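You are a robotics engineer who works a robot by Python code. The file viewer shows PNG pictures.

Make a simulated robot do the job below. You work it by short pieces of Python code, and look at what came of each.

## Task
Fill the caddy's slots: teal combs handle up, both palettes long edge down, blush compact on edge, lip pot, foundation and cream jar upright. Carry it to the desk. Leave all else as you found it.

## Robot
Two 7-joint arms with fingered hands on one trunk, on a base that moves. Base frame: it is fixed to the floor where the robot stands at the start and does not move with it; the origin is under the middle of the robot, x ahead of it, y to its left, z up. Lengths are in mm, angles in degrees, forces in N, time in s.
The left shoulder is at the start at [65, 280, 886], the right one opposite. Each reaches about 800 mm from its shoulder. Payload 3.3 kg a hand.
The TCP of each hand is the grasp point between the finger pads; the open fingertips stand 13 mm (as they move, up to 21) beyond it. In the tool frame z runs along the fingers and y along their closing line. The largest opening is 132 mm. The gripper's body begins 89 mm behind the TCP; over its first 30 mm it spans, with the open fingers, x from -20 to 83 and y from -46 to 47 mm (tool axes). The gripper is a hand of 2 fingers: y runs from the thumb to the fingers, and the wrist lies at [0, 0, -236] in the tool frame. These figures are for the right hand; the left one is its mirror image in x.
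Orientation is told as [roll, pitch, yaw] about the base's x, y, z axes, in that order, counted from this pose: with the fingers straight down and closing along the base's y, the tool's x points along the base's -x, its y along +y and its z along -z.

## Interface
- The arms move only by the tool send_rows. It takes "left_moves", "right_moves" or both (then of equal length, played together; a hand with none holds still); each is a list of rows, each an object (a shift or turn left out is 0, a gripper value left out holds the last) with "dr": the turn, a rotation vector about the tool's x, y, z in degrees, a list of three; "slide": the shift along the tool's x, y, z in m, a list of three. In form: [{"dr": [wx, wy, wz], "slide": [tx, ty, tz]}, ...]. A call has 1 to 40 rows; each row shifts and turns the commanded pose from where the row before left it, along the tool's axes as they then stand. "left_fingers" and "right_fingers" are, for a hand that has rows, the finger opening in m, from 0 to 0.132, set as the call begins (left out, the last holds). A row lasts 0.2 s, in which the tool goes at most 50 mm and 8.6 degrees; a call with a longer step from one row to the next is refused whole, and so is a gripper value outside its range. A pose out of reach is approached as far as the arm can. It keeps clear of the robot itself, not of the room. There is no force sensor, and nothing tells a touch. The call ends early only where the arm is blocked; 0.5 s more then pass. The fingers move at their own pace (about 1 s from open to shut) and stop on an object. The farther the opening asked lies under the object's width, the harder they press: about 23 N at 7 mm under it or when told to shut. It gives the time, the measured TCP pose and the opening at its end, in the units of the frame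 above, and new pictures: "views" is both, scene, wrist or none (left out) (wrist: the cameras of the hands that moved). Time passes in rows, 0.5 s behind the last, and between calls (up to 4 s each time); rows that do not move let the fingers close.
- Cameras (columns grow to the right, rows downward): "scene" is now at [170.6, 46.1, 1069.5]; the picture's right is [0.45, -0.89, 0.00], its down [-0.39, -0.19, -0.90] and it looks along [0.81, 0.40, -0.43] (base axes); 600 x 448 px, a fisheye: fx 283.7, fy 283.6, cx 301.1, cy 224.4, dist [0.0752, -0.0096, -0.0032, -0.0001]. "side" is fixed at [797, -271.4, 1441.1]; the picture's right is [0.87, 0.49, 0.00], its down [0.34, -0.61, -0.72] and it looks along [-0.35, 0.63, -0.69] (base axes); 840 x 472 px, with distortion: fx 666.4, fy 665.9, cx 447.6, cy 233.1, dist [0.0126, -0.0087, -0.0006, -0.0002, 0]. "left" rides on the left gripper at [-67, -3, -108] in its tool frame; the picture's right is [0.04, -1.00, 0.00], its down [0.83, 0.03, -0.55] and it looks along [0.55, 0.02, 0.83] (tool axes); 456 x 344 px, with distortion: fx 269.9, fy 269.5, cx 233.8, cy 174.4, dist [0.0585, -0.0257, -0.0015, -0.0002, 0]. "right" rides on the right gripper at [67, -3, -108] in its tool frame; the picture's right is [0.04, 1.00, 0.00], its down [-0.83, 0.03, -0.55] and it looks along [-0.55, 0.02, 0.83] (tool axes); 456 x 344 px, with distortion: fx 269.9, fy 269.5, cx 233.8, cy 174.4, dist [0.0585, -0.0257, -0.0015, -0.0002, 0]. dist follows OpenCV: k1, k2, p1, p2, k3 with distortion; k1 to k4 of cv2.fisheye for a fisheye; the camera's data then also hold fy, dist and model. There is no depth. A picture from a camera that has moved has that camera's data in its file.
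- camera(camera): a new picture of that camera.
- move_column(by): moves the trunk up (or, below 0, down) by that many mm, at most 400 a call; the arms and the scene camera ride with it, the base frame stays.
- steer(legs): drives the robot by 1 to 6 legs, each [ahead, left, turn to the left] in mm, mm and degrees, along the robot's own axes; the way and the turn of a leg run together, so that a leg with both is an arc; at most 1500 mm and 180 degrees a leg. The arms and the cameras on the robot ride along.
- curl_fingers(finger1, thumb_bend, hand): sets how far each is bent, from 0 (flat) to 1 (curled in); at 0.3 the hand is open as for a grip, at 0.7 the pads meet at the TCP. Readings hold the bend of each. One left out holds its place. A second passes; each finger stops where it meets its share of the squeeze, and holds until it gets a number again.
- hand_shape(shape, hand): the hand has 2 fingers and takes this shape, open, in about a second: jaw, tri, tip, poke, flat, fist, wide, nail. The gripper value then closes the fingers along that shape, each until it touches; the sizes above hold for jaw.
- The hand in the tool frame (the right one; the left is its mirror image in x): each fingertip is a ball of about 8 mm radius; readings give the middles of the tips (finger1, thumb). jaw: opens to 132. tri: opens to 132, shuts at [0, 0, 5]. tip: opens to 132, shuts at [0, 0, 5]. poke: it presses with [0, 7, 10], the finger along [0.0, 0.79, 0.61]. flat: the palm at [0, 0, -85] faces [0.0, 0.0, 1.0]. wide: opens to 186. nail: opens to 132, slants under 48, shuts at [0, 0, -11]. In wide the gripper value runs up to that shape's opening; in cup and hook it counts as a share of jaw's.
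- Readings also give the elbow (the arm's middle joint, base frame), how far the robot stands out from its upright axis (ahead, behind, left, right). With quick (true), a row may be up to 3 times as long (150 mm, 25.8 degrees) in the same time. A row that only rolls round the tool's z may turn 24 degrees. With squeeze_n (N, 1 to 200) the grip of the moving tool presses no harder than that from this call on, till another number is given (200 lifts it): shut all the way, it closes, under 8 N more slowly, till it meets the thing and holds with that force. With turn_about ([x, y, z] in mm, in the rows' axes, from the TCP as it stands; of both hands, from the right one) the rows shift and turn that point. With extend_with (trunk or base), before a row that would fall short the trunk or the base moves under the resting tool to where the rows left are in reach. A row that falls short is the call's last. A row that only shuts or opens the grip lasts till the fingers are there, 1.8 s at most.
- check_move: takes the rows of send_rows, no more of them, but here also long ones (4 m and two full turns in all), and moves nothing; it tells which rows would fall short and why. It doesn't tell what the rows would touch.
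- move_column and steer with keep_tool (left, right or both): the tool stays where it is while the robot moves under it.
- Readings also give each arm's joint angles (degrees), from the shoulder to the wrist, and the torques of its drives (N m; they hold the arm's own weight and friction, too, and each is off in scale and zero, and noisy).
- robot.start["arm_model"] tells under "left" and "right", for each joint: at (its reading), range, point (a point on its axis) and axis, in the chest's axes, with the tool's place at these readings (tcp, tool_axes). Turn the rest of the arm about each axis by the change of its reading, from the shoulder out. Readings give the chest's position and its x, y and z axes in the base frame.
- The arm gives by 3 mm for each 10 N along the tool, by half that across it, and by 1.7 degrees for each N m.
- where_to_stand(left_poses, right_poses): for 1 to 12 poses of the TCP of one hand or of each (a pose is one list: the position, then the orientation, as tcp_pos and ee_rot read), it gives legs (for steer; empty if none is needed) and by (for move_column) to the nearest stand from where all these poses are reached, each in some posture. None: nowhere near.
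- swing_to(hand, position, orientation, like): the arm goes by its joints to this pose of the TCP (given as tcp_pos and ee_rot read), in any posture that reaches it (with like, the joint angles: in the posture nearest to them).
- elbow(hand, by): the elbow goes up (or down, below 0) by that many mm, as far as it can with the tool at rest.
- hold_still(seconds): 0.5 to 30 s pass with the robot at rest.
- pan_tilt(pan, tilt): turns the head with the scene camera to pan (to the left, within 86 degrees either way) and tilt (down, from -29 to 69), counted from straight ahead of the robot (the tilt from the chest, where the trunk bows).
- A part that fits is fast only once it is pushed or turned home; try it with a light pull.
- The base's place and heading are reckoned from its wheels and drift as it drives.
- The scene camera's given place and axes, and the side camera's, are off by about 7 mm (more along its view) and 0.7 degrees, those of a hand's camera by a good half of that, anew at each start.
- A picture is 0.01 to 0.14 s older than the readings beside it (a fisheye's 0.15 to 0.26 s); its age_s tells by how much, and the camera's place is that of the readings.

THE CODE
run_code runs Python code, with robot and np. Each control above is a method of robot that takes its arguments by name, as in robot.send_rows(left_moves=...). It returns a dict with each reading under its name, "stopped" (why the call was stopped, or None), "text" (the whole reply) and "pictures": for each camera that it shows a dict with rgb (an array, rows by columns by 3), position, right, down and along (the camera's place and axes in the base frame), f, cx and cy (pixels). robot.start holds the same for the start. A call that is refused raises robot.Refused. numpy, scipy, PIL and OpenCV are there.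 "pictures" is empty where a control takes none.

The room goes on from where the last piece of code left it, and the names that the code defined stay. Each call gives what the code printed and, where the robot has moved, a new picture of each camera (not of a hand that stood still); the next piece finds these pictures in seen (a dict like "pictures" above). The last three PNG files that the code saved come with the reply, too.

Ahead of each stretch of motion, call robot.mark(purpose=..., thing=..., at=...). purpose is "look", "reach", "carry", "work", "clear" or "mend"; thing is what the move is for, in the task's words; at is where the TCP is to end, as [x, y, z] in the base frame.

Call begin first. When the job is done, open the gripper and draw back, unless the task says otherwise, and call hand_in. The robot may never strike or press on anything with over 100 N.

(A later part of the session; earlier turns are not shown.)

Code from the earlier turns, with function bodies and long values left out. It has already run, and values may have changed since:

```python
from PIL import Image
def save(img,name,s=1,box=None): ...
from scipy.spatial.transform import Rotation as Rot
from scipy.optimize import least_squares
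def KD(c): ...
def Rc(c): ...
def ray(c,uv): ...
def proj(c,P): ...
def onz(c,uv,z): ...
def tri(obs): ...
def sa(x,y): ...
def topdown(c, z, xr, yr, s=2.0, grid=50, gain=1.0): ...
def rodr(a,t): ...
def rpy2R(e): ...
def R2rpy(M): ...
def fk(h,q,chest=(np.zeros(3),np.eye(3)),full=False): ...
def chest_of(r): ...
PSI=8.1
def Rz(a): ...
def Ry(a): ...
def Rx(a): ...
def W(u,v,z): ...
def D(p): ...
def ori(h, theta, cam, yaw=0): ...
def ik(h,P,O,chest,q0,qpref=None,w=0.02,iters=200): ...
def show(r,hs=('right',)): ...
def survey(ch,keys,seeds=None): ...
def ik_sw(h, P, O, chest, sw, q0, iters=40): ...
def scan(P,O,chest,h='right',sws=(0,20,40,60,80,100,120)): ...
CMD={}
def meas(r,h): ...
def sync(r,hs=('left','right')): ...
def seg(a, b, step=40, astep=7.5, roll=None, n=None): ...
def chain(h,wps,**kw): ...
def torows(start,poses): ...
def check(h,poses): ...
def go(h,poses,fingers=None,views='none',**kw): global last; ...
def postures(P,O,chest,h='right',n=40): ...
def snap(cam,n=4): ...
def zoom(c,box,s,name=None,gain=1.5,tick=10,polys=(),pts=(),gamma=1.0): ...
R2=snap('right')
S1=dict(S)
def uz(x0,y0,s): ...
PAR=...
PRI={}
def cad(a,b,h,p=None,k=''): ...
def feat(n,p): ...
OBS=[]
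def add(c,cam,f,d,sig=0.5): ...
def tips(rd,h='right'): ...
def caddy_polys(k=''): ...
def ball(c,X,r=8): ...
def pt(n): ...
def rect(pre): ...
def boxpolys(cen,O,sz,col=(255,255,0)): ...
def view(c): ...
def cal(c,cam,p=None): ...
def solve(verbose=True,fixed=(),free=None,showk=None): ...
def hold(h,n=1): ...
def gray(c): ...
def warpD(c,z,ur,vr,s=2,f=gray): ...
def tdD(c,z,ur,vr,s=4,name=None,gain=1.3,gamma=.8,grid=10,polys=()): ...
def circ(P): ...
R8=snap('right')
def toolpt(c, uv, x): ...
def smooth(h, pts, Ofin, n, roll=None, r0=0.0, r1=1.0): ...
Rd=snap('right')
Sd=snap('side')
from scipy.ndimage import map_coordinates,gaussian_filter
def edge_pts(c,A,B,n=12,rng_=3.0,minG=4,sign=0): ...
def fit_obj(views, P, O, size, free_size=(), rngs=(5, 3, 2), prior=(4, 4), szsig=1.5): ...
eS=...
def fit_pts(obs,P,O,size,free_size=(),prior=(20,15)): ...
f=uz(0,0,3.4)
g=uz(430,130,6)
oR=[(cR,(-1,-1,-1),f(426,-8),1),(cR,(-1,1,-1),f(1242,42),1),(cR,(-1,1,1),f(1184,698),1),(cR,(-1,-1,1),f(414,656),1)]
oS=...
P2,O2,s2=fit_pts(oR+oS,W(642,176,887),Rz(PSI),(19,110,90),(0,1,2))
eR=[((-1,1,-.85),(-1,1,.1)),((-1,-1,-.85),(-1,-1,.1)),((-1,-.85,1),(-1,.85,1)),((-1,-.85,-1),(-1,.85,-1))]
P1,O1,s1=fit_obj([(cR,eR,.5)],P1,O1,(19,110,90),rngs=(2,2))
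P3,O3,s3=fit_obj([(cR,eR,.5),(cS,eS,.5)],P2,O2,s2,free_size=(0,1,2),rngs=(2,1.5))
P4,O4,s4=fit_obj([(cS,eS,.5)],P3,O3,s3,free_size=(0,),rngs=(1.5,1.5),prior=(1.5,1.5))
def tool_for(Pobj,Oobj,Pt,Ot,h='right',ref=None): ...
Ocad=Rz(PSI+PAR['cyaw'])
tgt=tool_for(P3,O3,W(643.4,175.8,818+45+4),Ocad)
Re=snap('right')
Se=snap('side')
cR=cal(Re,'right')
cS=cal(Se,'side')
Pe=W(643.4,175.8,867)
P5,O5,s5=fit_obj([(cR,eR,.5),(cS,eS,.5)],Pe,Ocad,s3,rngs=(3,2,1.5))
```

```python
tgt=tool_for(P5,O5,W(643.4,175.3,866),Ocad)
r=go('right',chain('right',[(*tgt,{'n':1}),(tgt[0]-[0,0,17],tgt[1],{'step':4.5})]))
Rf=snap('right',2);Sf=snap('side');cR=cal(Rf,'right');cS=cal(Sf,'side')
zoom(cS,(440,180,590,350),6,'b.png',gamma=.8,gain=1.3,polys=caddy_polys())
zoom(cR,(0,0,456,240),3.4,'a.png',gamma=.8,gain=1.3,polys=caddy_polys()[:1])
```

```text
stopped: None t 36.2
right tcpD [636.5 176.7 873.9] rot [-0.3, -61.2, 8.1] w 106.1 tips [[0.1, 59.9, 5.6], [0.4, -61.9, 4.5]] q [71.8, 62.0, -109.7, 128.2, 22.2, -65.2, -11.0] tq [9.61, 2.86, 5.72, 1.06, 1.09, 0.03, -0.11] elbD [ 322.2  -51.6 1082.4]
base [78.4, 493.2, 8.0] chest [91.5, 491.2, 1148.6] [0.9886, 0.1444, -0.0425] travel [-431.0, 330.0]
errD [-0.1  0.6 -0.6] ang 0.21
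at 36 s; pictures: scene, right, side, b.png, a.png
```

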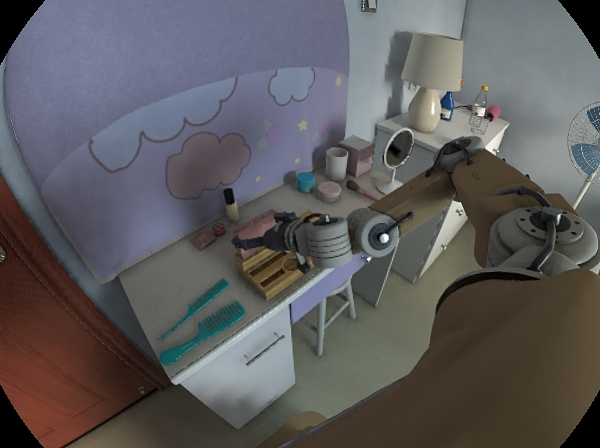

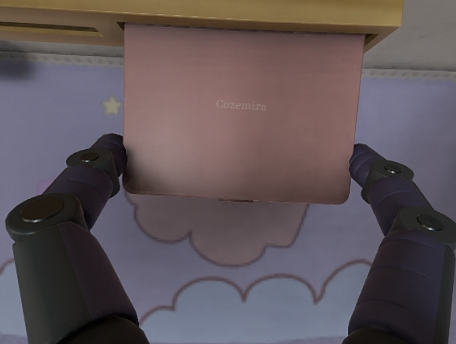

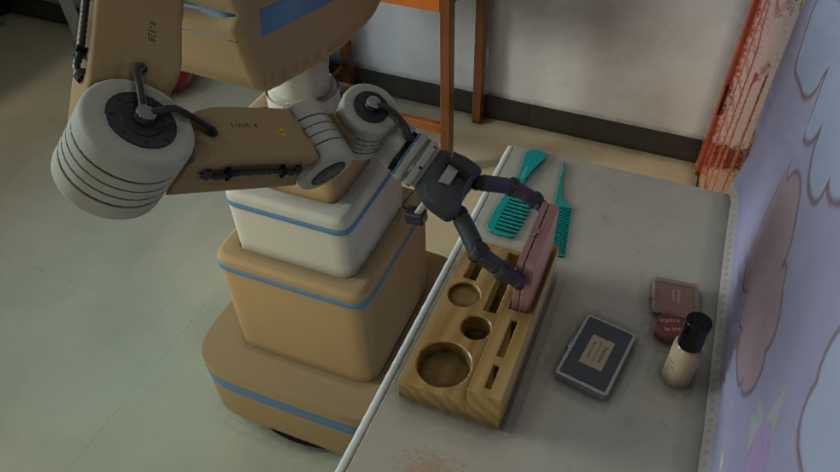

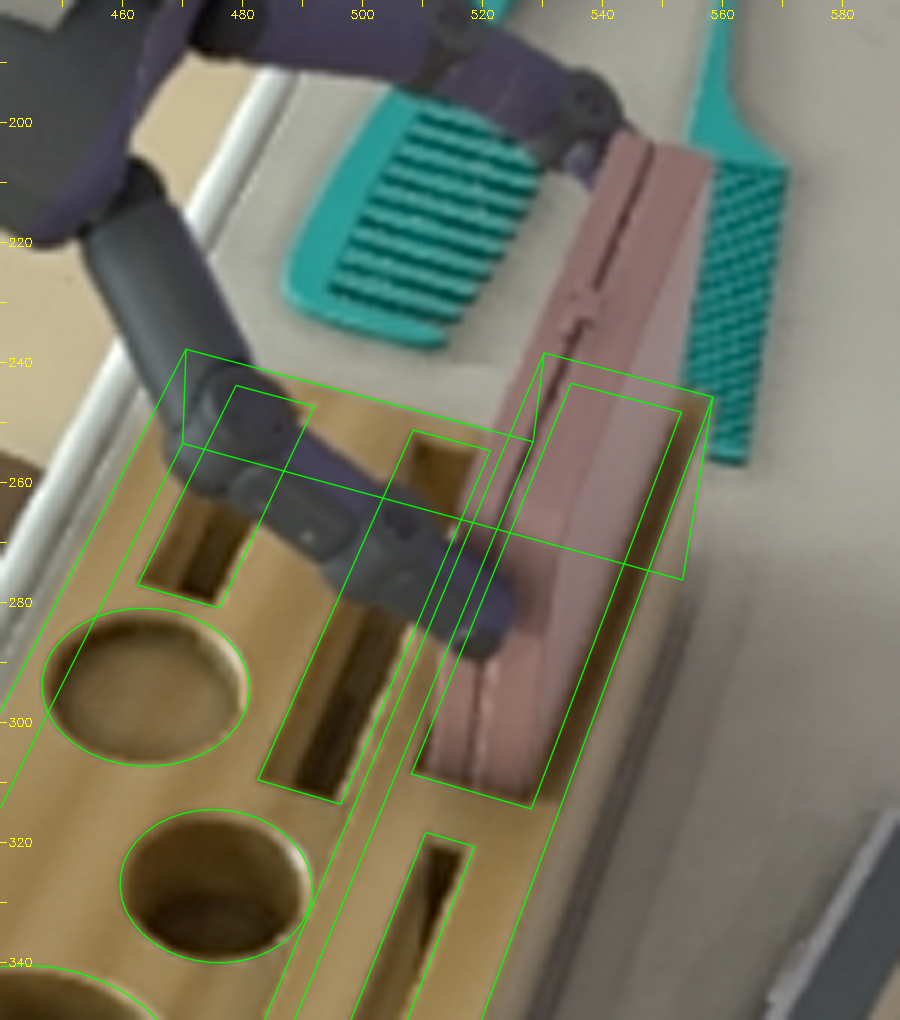

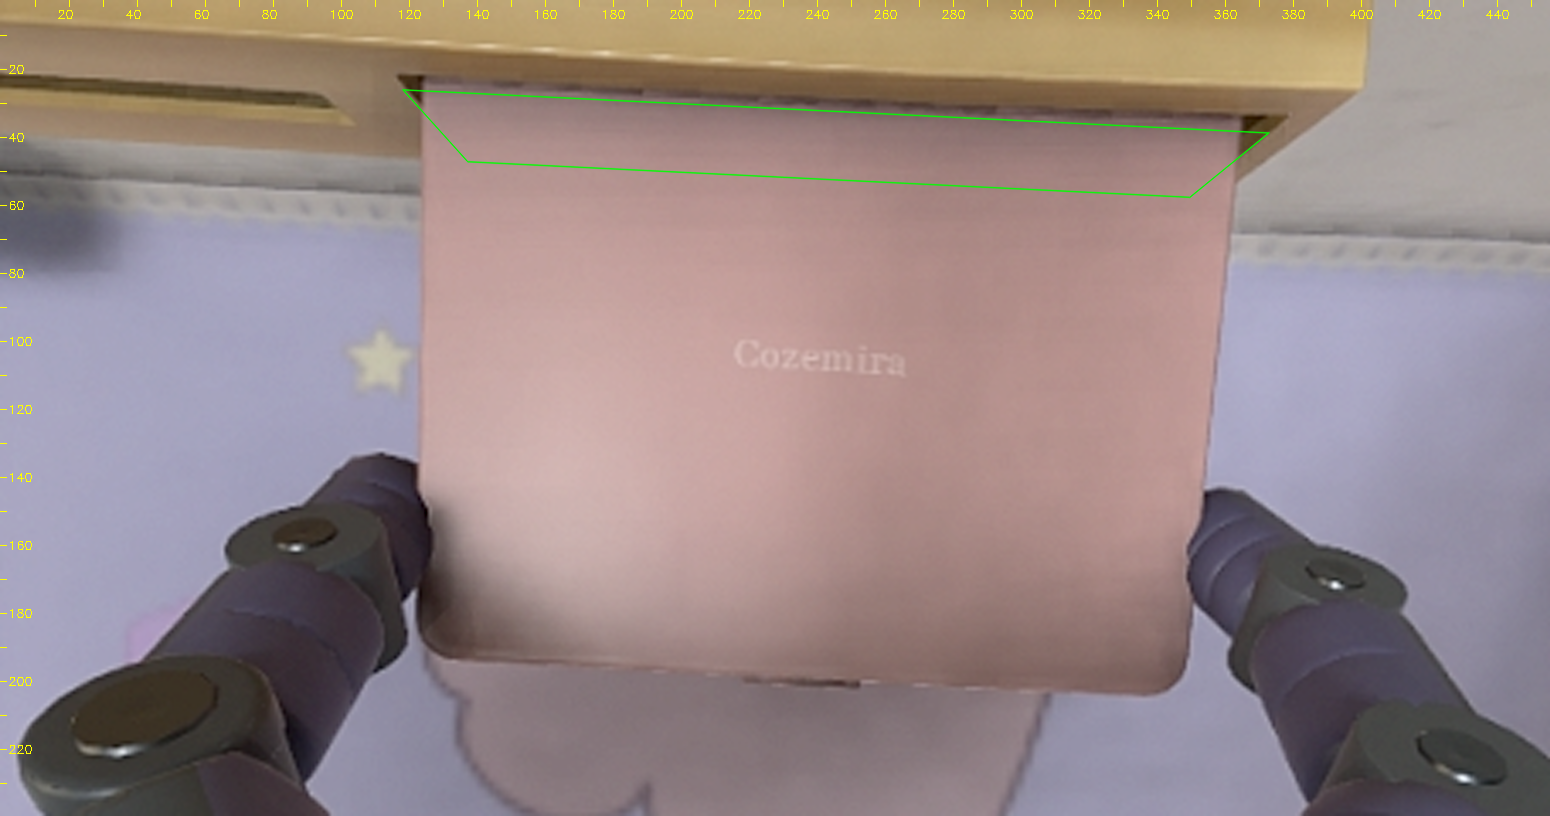

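```python
view(Rf);f=uz(0,0,3.4)
add(Rf,'right',f,{'pk.fr':(398,73),'pk.fl':(1290,116),'c.sl2':(1366,87),'wc.bl':(356,125)},0.6)
add(R2,'right',uz(140,0,5),{'p.Pfl.zt':(775,644),'p.Pfr.zt':(1335,644)},1.0)
OBS[:]=[o for o in OBS if not(isinstance(o[2],str) and o[2] in('p.Pfl.z0','p.Pfr.z0'))]
PRI['z0']=(757.3,0.7)
solve()
cS1=cal(S1,'side');g=uz(390,230,7)
def onv(c,uv,v):
    p=D(c['position']);d=D(ray(c,uv));return p+d*(v-p[1])/d[1]
for n,px,b in(('pk',(1040,268),PAR['pk_b']+PAR['pk_l']/2-1.5),('dk',(848,263),PAR['dk_b']+PAR['dk_l']/2-1.5),('bl',(650,190),PAR['bl_b']+PAR['bl_l']/2-1.5),('lip',(530,392),PAR['lip_b']+19.5),('fo',(608,692),PAR['fo_b']+17),('jar',(392,843),PAR['jar_b']+30)):
    print(n,onv(cS1,g(*px),PAR['cv']+b+0.5))
print(D(cad(PAR['pk_a'],PAR['pk_b'],PAR['h2'])))
cR=cal(Rf,'right');cS=cal(Sf,'side')
eR2=[((-1,1,-.6),(-1,1,.1)),((-1,-1,-.6),(-1,-1,.1)),((-1,-.85,1),(-1,.85,1))]
P6,O6,s6=fit_obj([(cR,eR2,.5),(cS,[eS[1],eS[2],eS[3],eS[6]],.5)],W(643.4,175.3,848),Ocad,s3,rngs=(3,2,1.5))
```

```text
rms 0.75
  big right V4_ tc.bl [-3.1 -0.8]
cu 543.4±1.0; cv -1.5±0.7; cyaw 0.4±0.2; z0 758.5±0.9; h1 31.3±0.9; h2 58.7±0.8; LEN 241.1±1.1; DEP 118.2±0.7; STEP 81.1±0.6; pk_a 101.0±0.7; pk_b 177.8±0.8; pk_w 24.2±0.4; pk_l 116.3±0.7; dk_a 64.2±0.6; dk_b 182.4±0.9; dk_w 17.7±0.5; dk_l 106.2±1.1; bl_a 23.5±0.6; bl_b 202.5±1.0; bl_w 18.4±0.5; bl_l 64.1±1.0; wc_a 100.6±0.7; wc_b 78.9±0.4; wc_w 9.7±0.3; wc_l 55.7±0.4; tc_a 100.4±0.7; tc_b 24.6±0.2; tc_w 8.7±0.2; tc_l 32.8±0.2; lip_a 25.5±0.6; lip_b 144.7±0.7; fo_a 56.2±0.7; fo_b 101.0±0.6; jar_a 39.3±0.6; jar_b 39.2±0.5; side0 -0.3±3.0; side1 4.6±2.8; side2 22.8±3.2; side3 -0.3±0.2; side4 -0.2±0.2; side5 -0.3±0.2; right0 -3.4±0.7; right1 3.9±0.8; right2 -5.3±0.7; right3 0.1±0.2; right4 -0.2±0.2; right5 -0.4±0.2; zd 768.9±1.0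; zp 775.7±1.1; V1_0 0.0±0.6; V1_1 -0.4±0.6; V1_2 -0.7±0.6; V2_0 0.8±0.5; V2_1 0.1±0.5; V2_2 -0.1±0.5; V3_0 -0.9±0.6; V3_1 0.7±0.5; V3_2 -1.0±0.6; V4_0 -0.6±0.5; V4_1 0.0±0.5; V4_2 0.7±0.6; V5_0 0.3±0.7; V5_1 -0.1±0.6; V5_2 0.8±0.8; zt 760.2±1.7
pk [639.6 233.5 775. ]
dk [602.7 233.  762.3]
bl [562.4 232.1 768.2]
lip [562.7 163.2 782.1]
fo [594.8 117.  764.5]
jar [573.1  68.3 771.6]
[643.1 177.1 817.3]
centre [644.2 175.7 850.2] tilt about u,v,z [ 0.7  0.9 -0.1] size [ 19.9 109.7  89.8] res px -0.0(12) -0.0(12) -0.0(12) 0.1(9) -0.2(12) 0.1(12) 0.3(12)
at 36 s; pictures: none, as the robot has not moved
```

```python
Pc,Oc=CMD['right']
r=go('right',chain('right',[(Pc+W(-0.6,1.2,-8),Oc,{'n':1}),(Pc+W(-0.6,1.2,-24),Oc,{'n':2}),(Pc+W(-0.6,1.2,-29),Oc,{'n':2})]))
Rg=snap('right',1)
robot.mark(purpose='clear',thing='pink palette',at=W(600,176,905).round().tolist())
r=go('right',hold('right',2),fingers=126)
Rh=snap('right',1);Sh=snap('side',2)
a=zoom(Rg,(0,0,456,240),3,gamma=.8,gain=1.3);b=zoom(Rh,(0,0,456,240),3,gamma=.8,gain=1.3);Image.fromarray(np.vstack([a,b])).save('a.png')
zoom(cal(Sh,'side'),(380,160,590,350),5,'b.png',gamma=.8,gain=1.3,polys=boxpolys(W(643.1,177.1,775+45),Ocad,s3))
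```

```text
stopped: None t 37.7
right tcpD [635.8 178.7 845.8] rot [-0.3, -61.2, 8.2] w 106.1 tips [[0.1, 59.9, 5.6], [0.4, -61.9, 4.5]] q [66.8, 58.2, -113.4, 123.7, 37.9, -62.3, -21.7] tq [9.32, 3.77, 5.2, 0.68, 1.07, 0.3, -0.09] elbD [ 332.4  -40.3 1061.8]
base [78.4, 493.2, 8.0] chest [91.6, 491.3, 1148.6] [0.9886, 0.1443, -0.0425] travel [-431.0, 330.0]
errD [-0.2  1.4  0.3] ang 0.23
stopped: None t 39.0
right tcpD [635.5 176.8 845.5] rot [-0.3, -61.2, 8.2] w 127.0 tips [[0.0, 71.3, 5.0], [0.3, -71.7, 4.9]] q [66.7, 58.3, -113.5, 123.6, 38.0, -62.2, -21.7] tq [9.31, 3.59, 5.04, 0.86, 0.83, 0.14, -0.08] elbD [ 332.4  -40.3 1061.8]
base [78.4, 493.2, 8.0] chest [91.4, 491.3, 1148.6] [0.9886, 0.1443, -0.0424] travel [-431.0, 330.0]
errD [-0.6 -0.5  0. ] ang 0.23
at 39 s; pictures: scene, right, side, a.png, b.png
```

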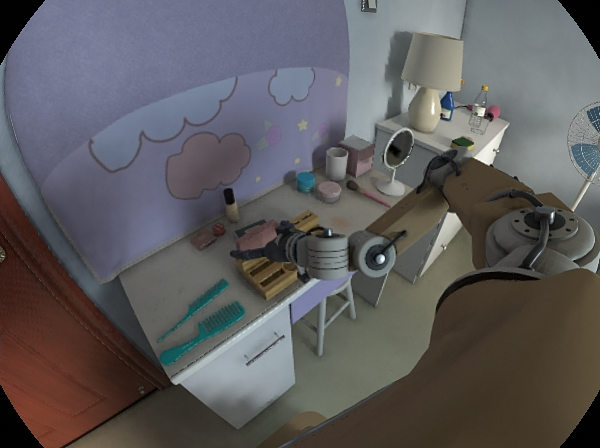

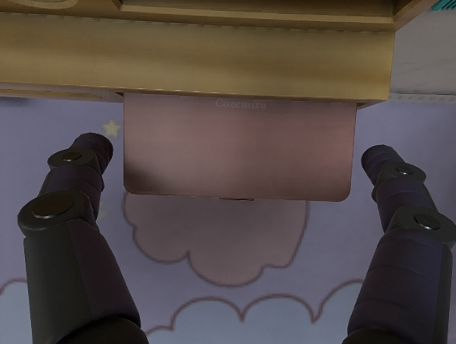

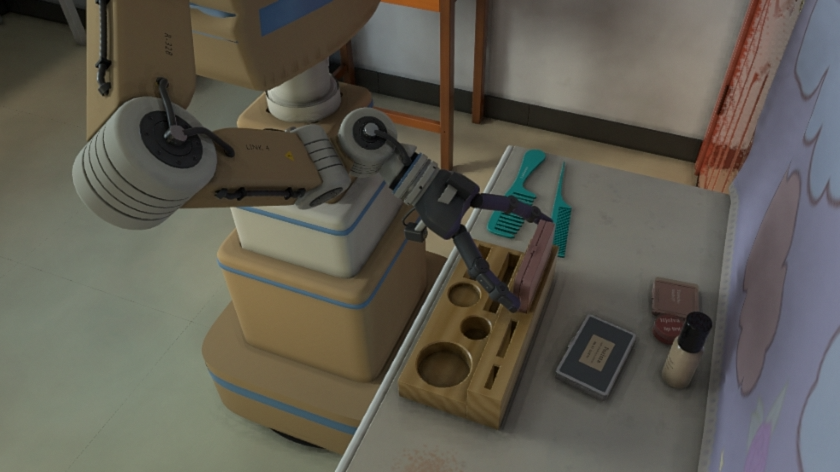

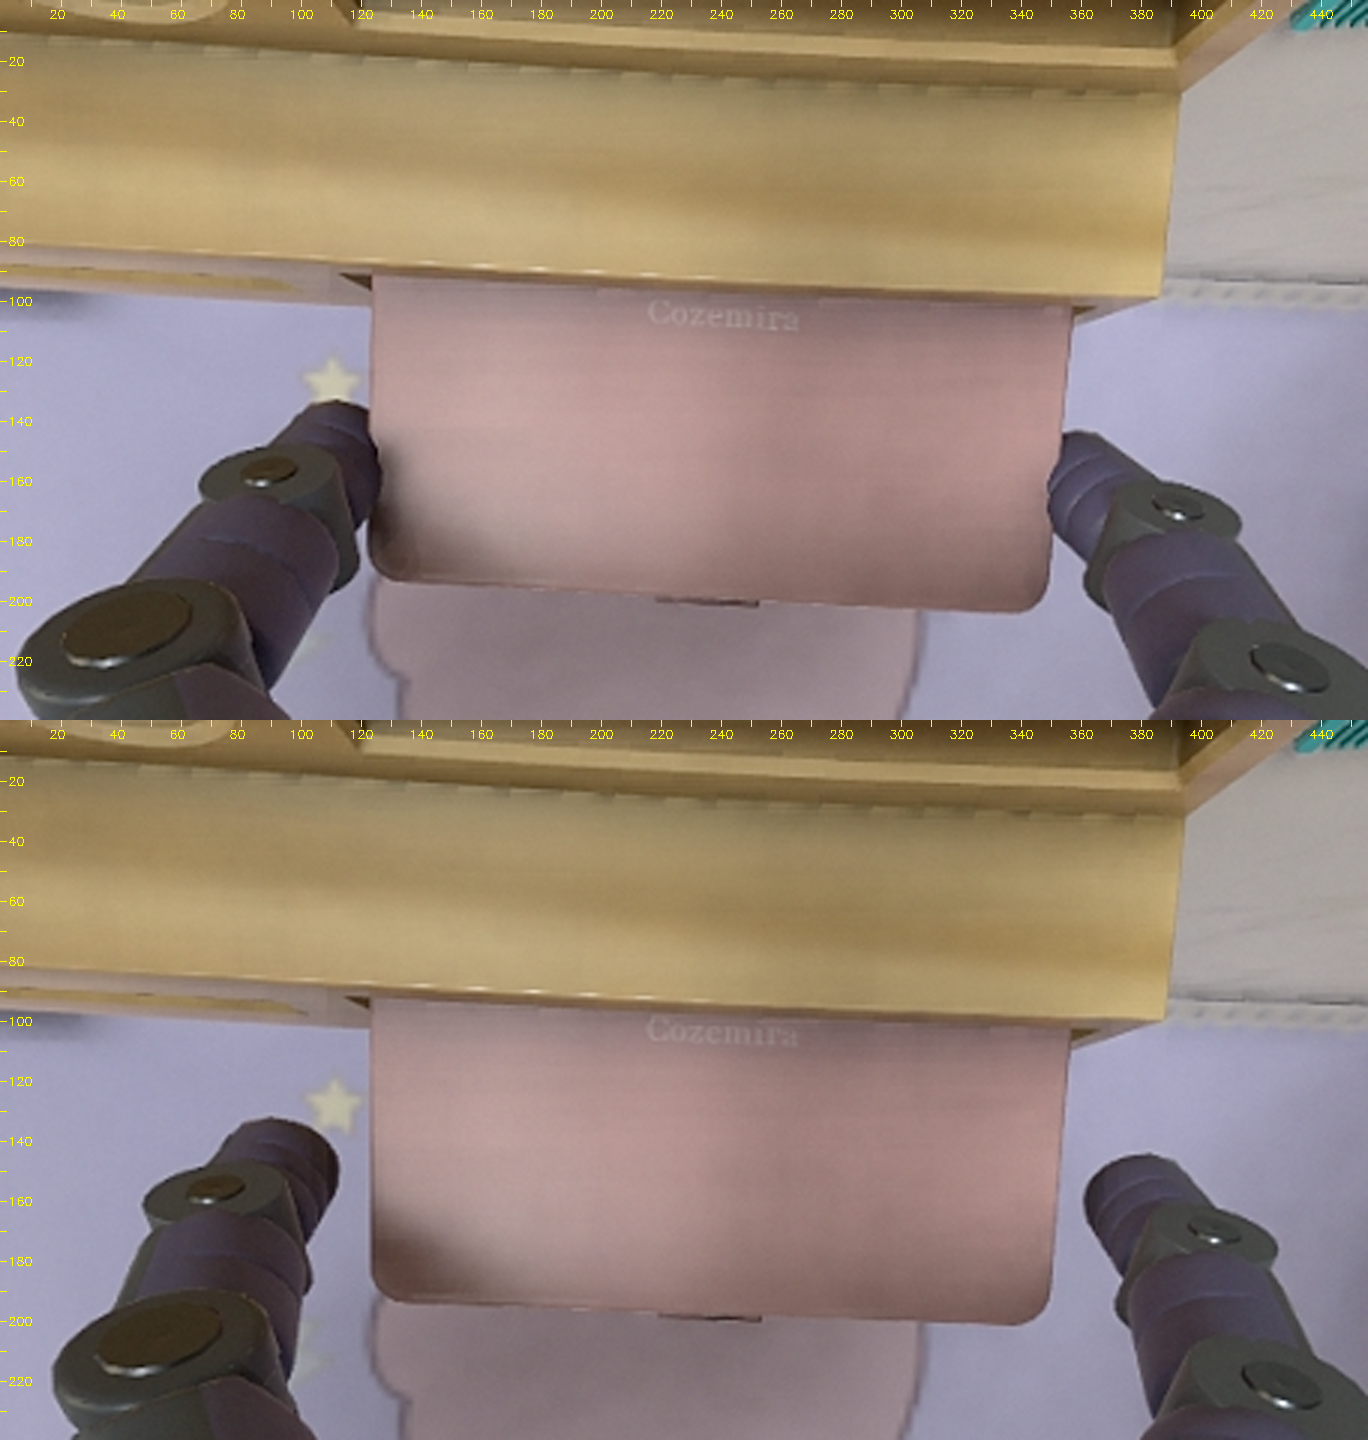

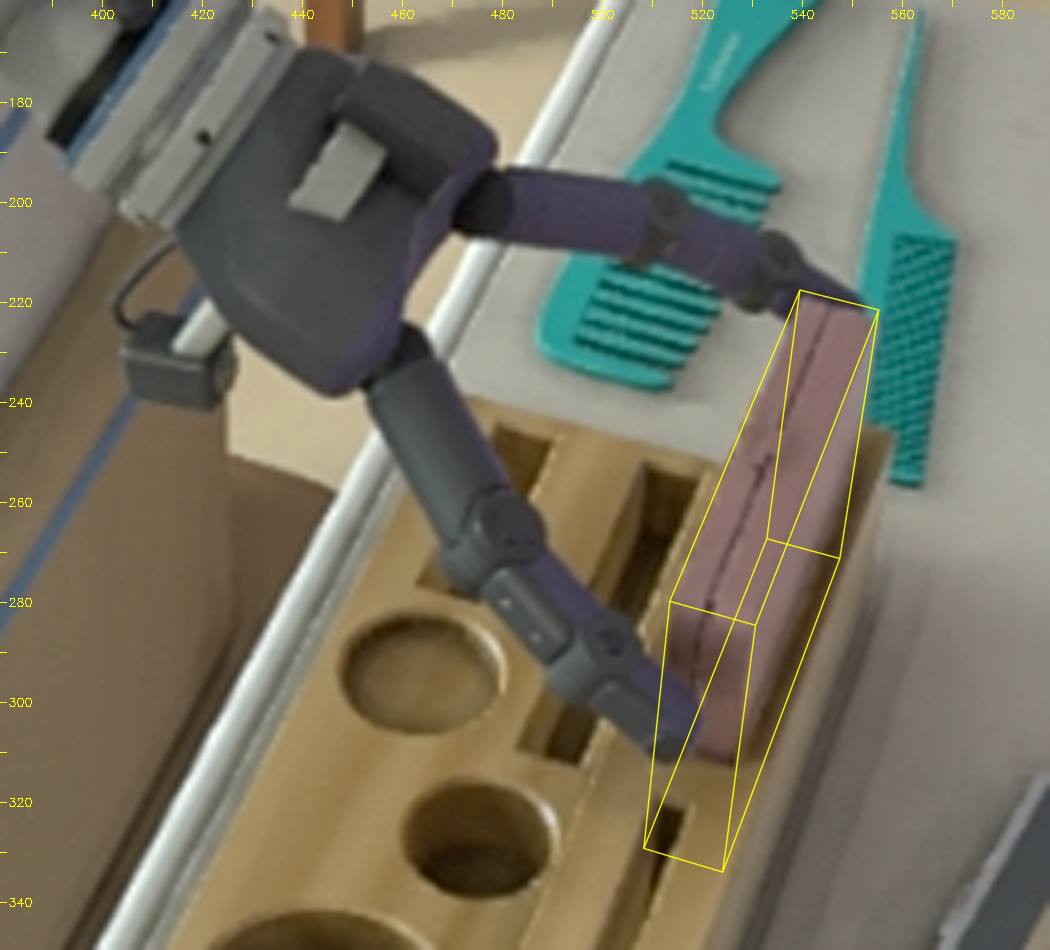

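```python
ZT=757.3
def hand_sph(w,h='right'):
    S_=[];yt=w/2+8.3;yk=np.interp(w,[0,63,95,123,132],[28,47.5,56.5,68,72]);ym=np.interp(w,[0,63,95,132],[48,56.5,59,62])
    for s in(1,-1):
        pl=[(np.array([0,s*yt,5.]),8),(np.array([0,s*yk,-19.]),11),(np.array([0,s*ym,-51.]),13),(np.array([0,s*32,-92.]),12)]
        for (a,ra),(b,rb) in zip(pl,pl[1:]):
            for t in np.linspace(0,1,5):S_.append((*(a+(b-a)*t),ra+(rb-ra)*t**2))
    for y in(-25,0,25):
        for z in(-108,-125):S_.append((0,y,z,22))
    S_+=[(-28,0,-105,8),(-28,0,-125,8),(0,0,-160,38),(0,0,-195,42),(0,0,-236,58),(70,0,-112,20),(45,0,-115,10)]
    S_=np.array(S_,float)
    if h=='left':S_[:,0]*=-1
    return S_
OB={}
def obox(n,u,v,z0,z1,du,dv,yaw=0):OB[n]=('b',W(u,v,(z0+z1)/2),Rz(PSI+yaw),np.array([du,dv,z1-z0])/2)
def ocyl(n,u,v,z0,z1,r):OB[n]=('c',W(u,v,(z0+z1)/2),r,(z1-z0)/2)
def sdf(o,X):
    if o[0]=='b':q=np.abs((X-o[1])@o[2])-o[3]
    else:d=X-o[1];q=np.c_[np.hypot(d[:,0],d[:,1])-o[2],np.abs(d[:,2])-o[3]]
    return np.linalg.norm(np.maximum(q,0),axis=1)+np.minimum(q.max(1),0)
def clear(poses,w,h='right',extra=None,skip=(),lim=15):
    S_=hand_sph(w,h)
    if extra is not None:S_=np.vstack([S_,extra])
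    best={}
    for i,(P,O) in enumerate(poses):
        X=S_[:,:3]@O.T+P
        for n,o in OB.items():
            if n in skip:continue
            d=sdf(o,X)-S_[:,3];j=d.argmin()
            if d[j]<best.get(n,(1e9,))[0]:best[n]=(round(float(d[j]),1),i,S_[j,:3].round().tolist())
    print('clear',{n:b for n,b in best.items() if b[0]<lim})
obox('table',700,95,730,ZT,360,870);obox('wall',930,100,700,1800,104,1500)
obox('cad1',583,119,ZT,790,81,241);obox('cad2',643,119,ZT,817.3,38,241)
obox('pink',643,177,775,865,20,110);obox('dark',740.6,132.7,ZT,770,63,100,-9.8)
ocyl('powder',721,-145,ZT,797,35);ocyl('jar',803,-121,ZT,805,29);ocyl('found',840,143,ZT,857,16.5);ocyl('lip',818,204,ZT,779,19);obox('blush',819,259,ZT,771,58,60,5)
ocyl('mug',815,-235,ZT,860,40);obox('box',810,-320,ZT,880,80,100);ocyl('mirror',620,-345,ZT,1020,70)
Od=ori('right',20,'B',-9.8)
Pc,Oc=CMD['right']
ps=smooth('right',[W(625,176,885),W(650,165,940),W(715,142,915),W(724,136,830)],Od,30,roll=-1,r0=0.12,r1=0.86)
clear(ps,126);Pg=W(730.2,134.5,765.5)-5*Od[:,2];clear([(Pg,Od)],112)
check('right',ps+seg(ps[-1],(Pg,Od)));
```

```text
max step 11.506338006468532 max turn 8.138925552683016
clear {'pink': (7.4, 0, [0.0, -71.0, -1.0])}
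clear {'table': (0.2, 0, [0.0, 64.0, 5.0]), 'pink': (6.2, 0, [-28.0, 0.0, -105.0]), 'dark': (6.0, 0, [0.0, 64.0, -1.0])}
32 every row is in reach
right fingertips at the last pose, as now bent (base frame): [[702.0, 165.0, 765.0], [706.0, 307.0, 766.0]]
at 39 s; pictures: scene, side
```

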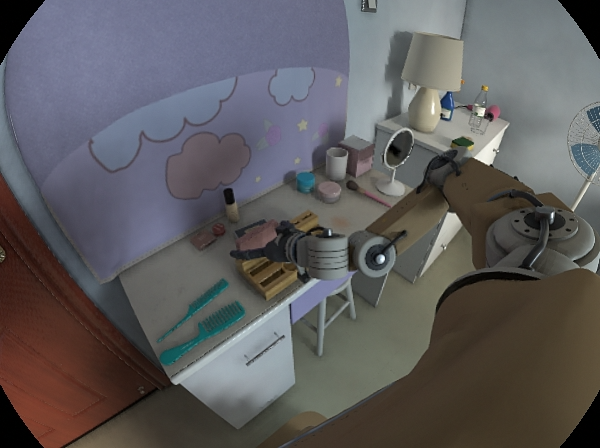

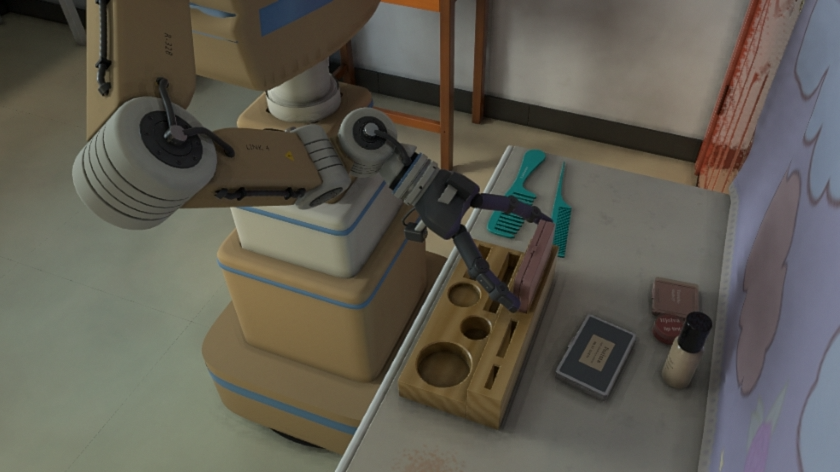

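```python
Od=ori('right',18,'B',-9.8)
ps=smooth('right',[W(625,176,885),W(650,165,940),W(715,142,915),W(727,135,812)],Od,30,roll=-1,r0=0.10,r1=0.87)
clear(ps,126)
r=go('right',ps[:4])
robot.mark(purpose='reach',thing='dark palette',at=Pg.round().tolist())
r=go('right',ps[4:],fingers=114)
Ri=snap('right');Si=snap('side')
zoom(cal(Ri,'right'),(0,0,456,344),3.4,'a.png',gamma=.8,gain=1.3)
t=tips(r);c=cal(Ri,'right')
zoom(c,(0,0,456,344),2.5,'b.png',gamma=.8,gain=1.3,polys=boxpolys(W(740.6,132.7,763.5),Rz(PSI-9.8),(63,100,12.5))+boxpolys(W(643.1,177.1,775+45),Ocad,s3)+[ball(c,x) for x in t])
```

```text
max step 12.566090648536798 max turn 7.7986643295173215
clear {'pink': (7.3, 16, [0.0, 71.0, 5.0])}
stopped: None t 40.4
right tcpD [625.1 175.4 881.6] rot [-12.1, -58.4, 21.6] w 127.0 tips [[0.0, 71.3, 5.0], [0.3, -71.7, 4.9]] q [74.7, 64.1, -106.0, 131.4, 3.5, -67.3, -3.3] tq [9.33, 3.3, 5.77, 0.39, 0.8, -0.07, -0.05] elbD [ 320.   -59.2 1097. ]
base [78.4, 493.2, 8.0] chest [91.4, 491.2, 1148.6] [0.9886, 0.1443, -0.0424] travel [-431.0, 330.0]
errD [ 0.  -0.9  0.1] ang 0.52
stopped: None t 46.1
right tcpD [728.1 135.9 810.8] rot [-0.3, 17.9, 178.2] w 112.0 tips [[-0.1, 65.0, 5.2], [0.2, -66.2, 5.3]] q [99.8, 26.5, -121.9, 61.4, -54.9, 5.9, -130.4] tq [17.06, 1.08, 4.69, -2.73, 0.33, -0.32, -0.01] elbD [ 448.7   85.4 1167.8]
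base [78.4, 493.2, 8.0] chest [93.3, 492.1, 1146.1] [0.9885, 0.1443, -0.0442] travel [-431.0, 330.0]
errD [ 1.1  0.9 -1.2] ang 0.3
at 46 s; pictures: scene, right, side, a.png, b.png
```

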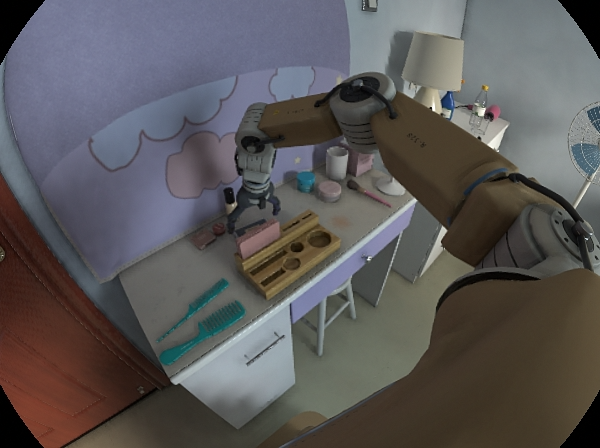

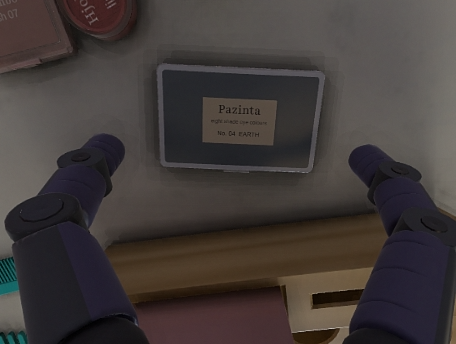

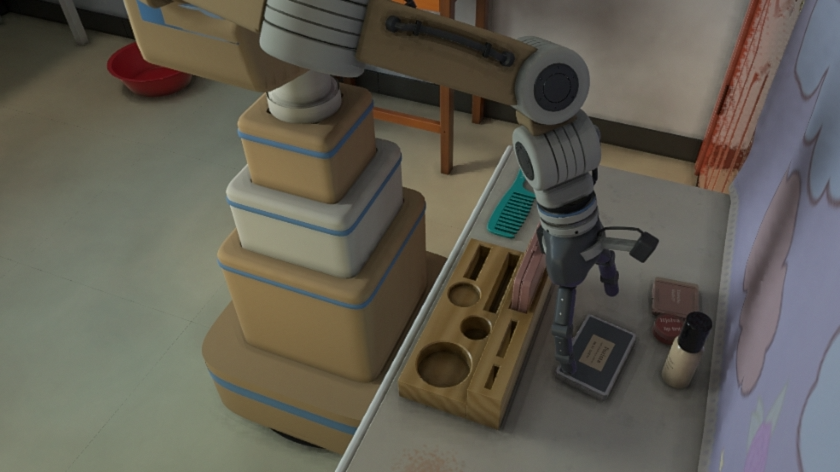

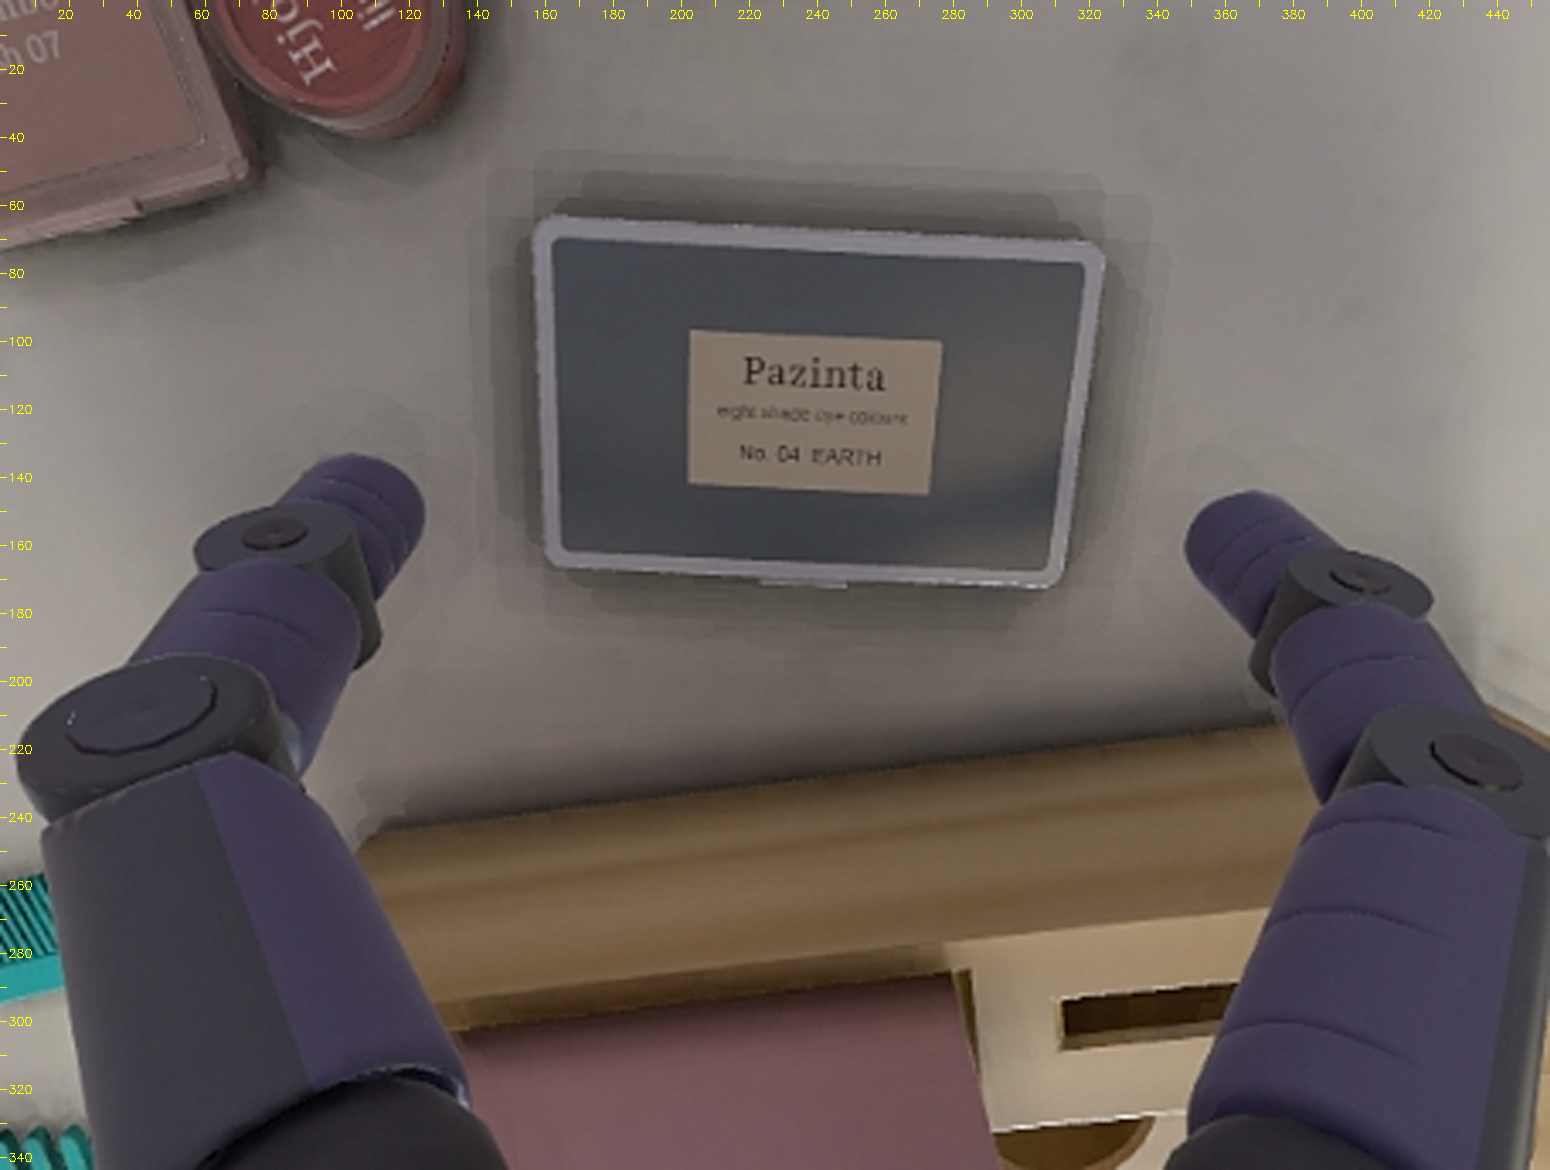

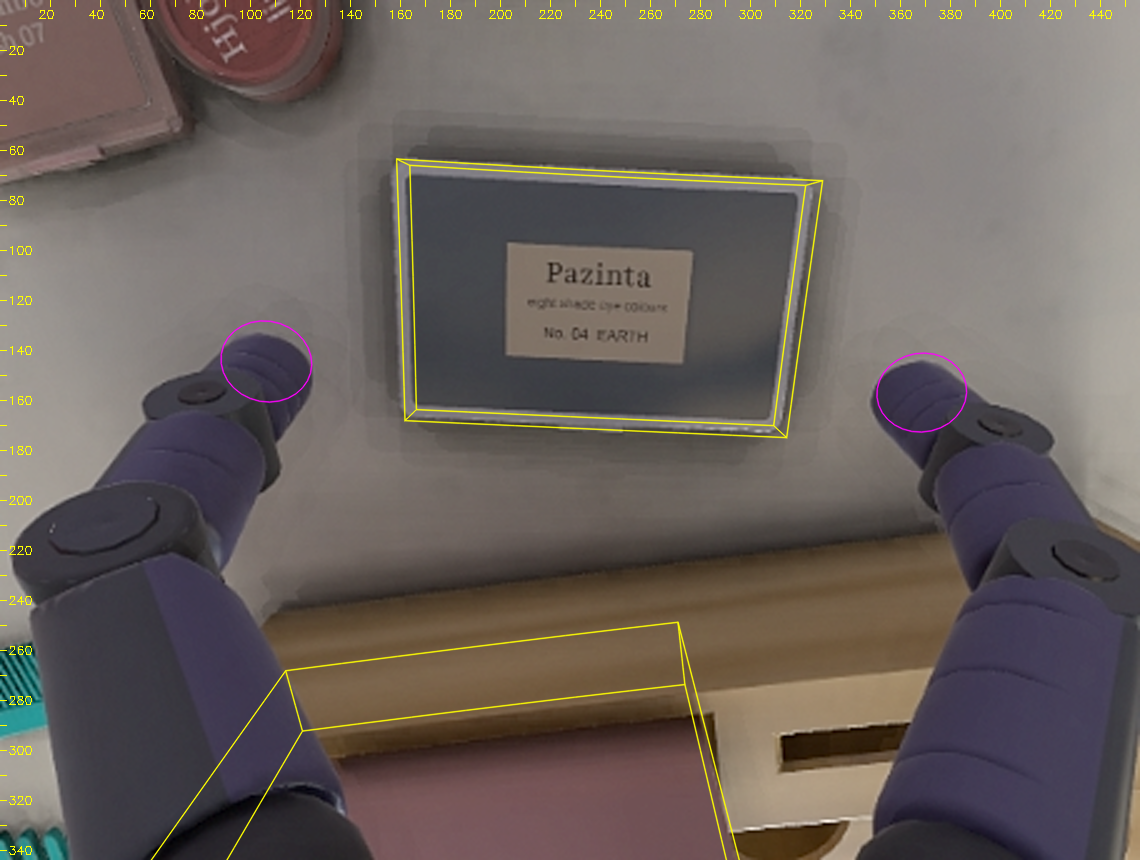

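```python
view(Ri);f=uz(0,0,3.4)
add(Ri,'right',f,{'p.Lbl.zd':(689,329),'p.Lbr.zd':(942,342),'p.Lfr.zd':(929,495),'p.Lfl.zd':(688,483),'p.Ibl.zd':(551,236),'p.Ibr.zd':(1088,262),'p.Ifr.zd':(1051,571),'p.Ifl.zd':(561,548),'wc.bl':(1056,996),'wc.fl':(1058,1053),'pk.br':(972,966)},0.5)
OBS[:]=[o for o in OBS if not(o[0] is R8 and o[2]=='tc.bl')]
solve();rect('I')
def truepose(c,h='right'):
    # TCP pose of a picture with its reading noise taken out
    P,O=meas(c['rd'],h);d=np.array([PAR[c['vid']+str(i)] for i in range(3)]);return P+Rc(c)@d,O
Pt,Ot=truepose(Ri);print('true',D(Pt),'cmd',D(CMD['right'][0]))
```

```text
rms 0.67
cu 542.6±0.9; cv -2.1±0.7; cyaw 0.3±0.2; z0 757.6±0.6; h1 30.8±0.8; h2 58.3±0.7; LEN 243.3±1.0; DEP 119.2±0.7; STEP 81.8±0.6; pk_a 101.9±0.6; pk_b 179.4±0.7; pk_w 24.5±0.4; pk_l 117.4±0.7; dk_a 64.7±0.6; dk_b 184.0±0.8; dk_w 17.8±0.5; dk_l 107.2±1.0; bl_a 23.6±0.6; bl_b 204.3±0.9; bl_w 18.5±0.5; bl_l 64.7±1.0; wc_a 101.5±0.6; wc_b 79.7±0.3; wc_w 10.0±0.3; wc_l 56.2±0.3; tc_a 101.2±0.6; tc_b 24.9±0.2; tc_w 8.9±0.2; tc_l 33.3±0.2; lip_a 25.7±0.6; lip_b 145.9±0.7; fo_a 56.6±0.6; fo_b 101.9±0.6; jar_a 39.7±0.6; jar_b 39.7±0.5; side0 -2.2±2.9; side1 5.1±2.7; side2 17.4±2.8; side3 -0.3±0.2; side4 -0.1±0.2; side5 -0.2±0.2; right0 -2.6±0.6; right1 3.3±0.8; right2 -5.5±0.7; right3 0.1±0.2; right4 -0.2±0.2; right5 -0.4±0.2; zd 767.1±0.8; zp 773.3±1.0; V1_0 -0.4±0.5; V1_1 -0.0±0.5; V1_2 -0.8±0.5; V2_0 1.0±0.5; V2_1 -0.1±0.5; V2_2 0.2±0.5; V3_0 -0.7±0.5; V3_1 0.6±0.5; V3_2 -0.7±0.5; V4_0 -0.1±0.5; V4_1 -0.0±0.5; V4_2 1.2±0.5; V5_0 0.2±0.7; V5_1 -0.4±0.6; V5_2 0.3±0.7; zt 755.8±1.6; V6_0 0.0±0.6; V6_1 0.1±0.5; V6_2 -0.5±0.5
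I centre [741.8 132.8] len 94.7 dep 56.5 yaw -9.8 -9.8
true [728.1 135.9 811.3] cmd [727. 135. 812.]
at 46 s; pictures: none, as the robot has not moved
```

```python
del PRI['z0']
Od=ori('right',18,'B',-9.8)
cen=np.array([741.8,132.8]);d=np.array([np.cos(np.radians(-9.8)),np.sin(np.radians(-9.8))])
tp=cen-12*d
Pg=W(tp[0]-0.7,tp[1]-0.7,762.0)-5*Od[:,2];print(D(Pg))
clear([(Pg,Od)],112)
r=go('right',chain('right',[(Pg+[0,0,14],Od,{'step':16}),(Pg,Od,{'step':5})]))
print([D(x) for x in tips(r)])
Rj=snap('right',2);Sj=snap('side',2)
zoom(Rj,(0,0,456,260),3.4,'a.png',gamma=.8,gain=1.3)
zoom(cal(Sj,'side'),(530,290,660,420),8,'b.png',gamma=.8,gain=1.3)
```

```text
[727.8 134.4 766.8]
clear {'table': (-3.3, 0, [0.0, 64.0, 5.0]), 'pink': (7.9, 0, [-28.0, 0.0, -125.0]), 'dark': (5.1, 0, [0.0, -64.0, -7.0])}
stopped: None t 47.4
right tcpD [727.5 134.4 768.5] rot [-0.2, 17.9, 178.2] w 111.9 tips [[-0.1, 65.0, 5.2], [0.2, -66.2, 5.3]] q [93.8, 24.6, -122.9, 56.6, -50.1, 5.1, -131.4] tq [15.66, 0.77, 3.64, -3.08, 0.21, -0.18, -0.01] elbD [ 452.1   95.5 1138.5]
base [78.4, 493.2, 8.0] chest [93.1, 492.3, 1146.1] [0.9886, 0.1443, -0.0441] travel [-431.0, 330.0]
errD [-0.3  0.   1.7] ang 0.22
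[array([717.9,  70.2, 763.3]), array([740.6, 199.4, 763.7])]
at 47 s; pictures: scene, right, side, a.png, b.png
```

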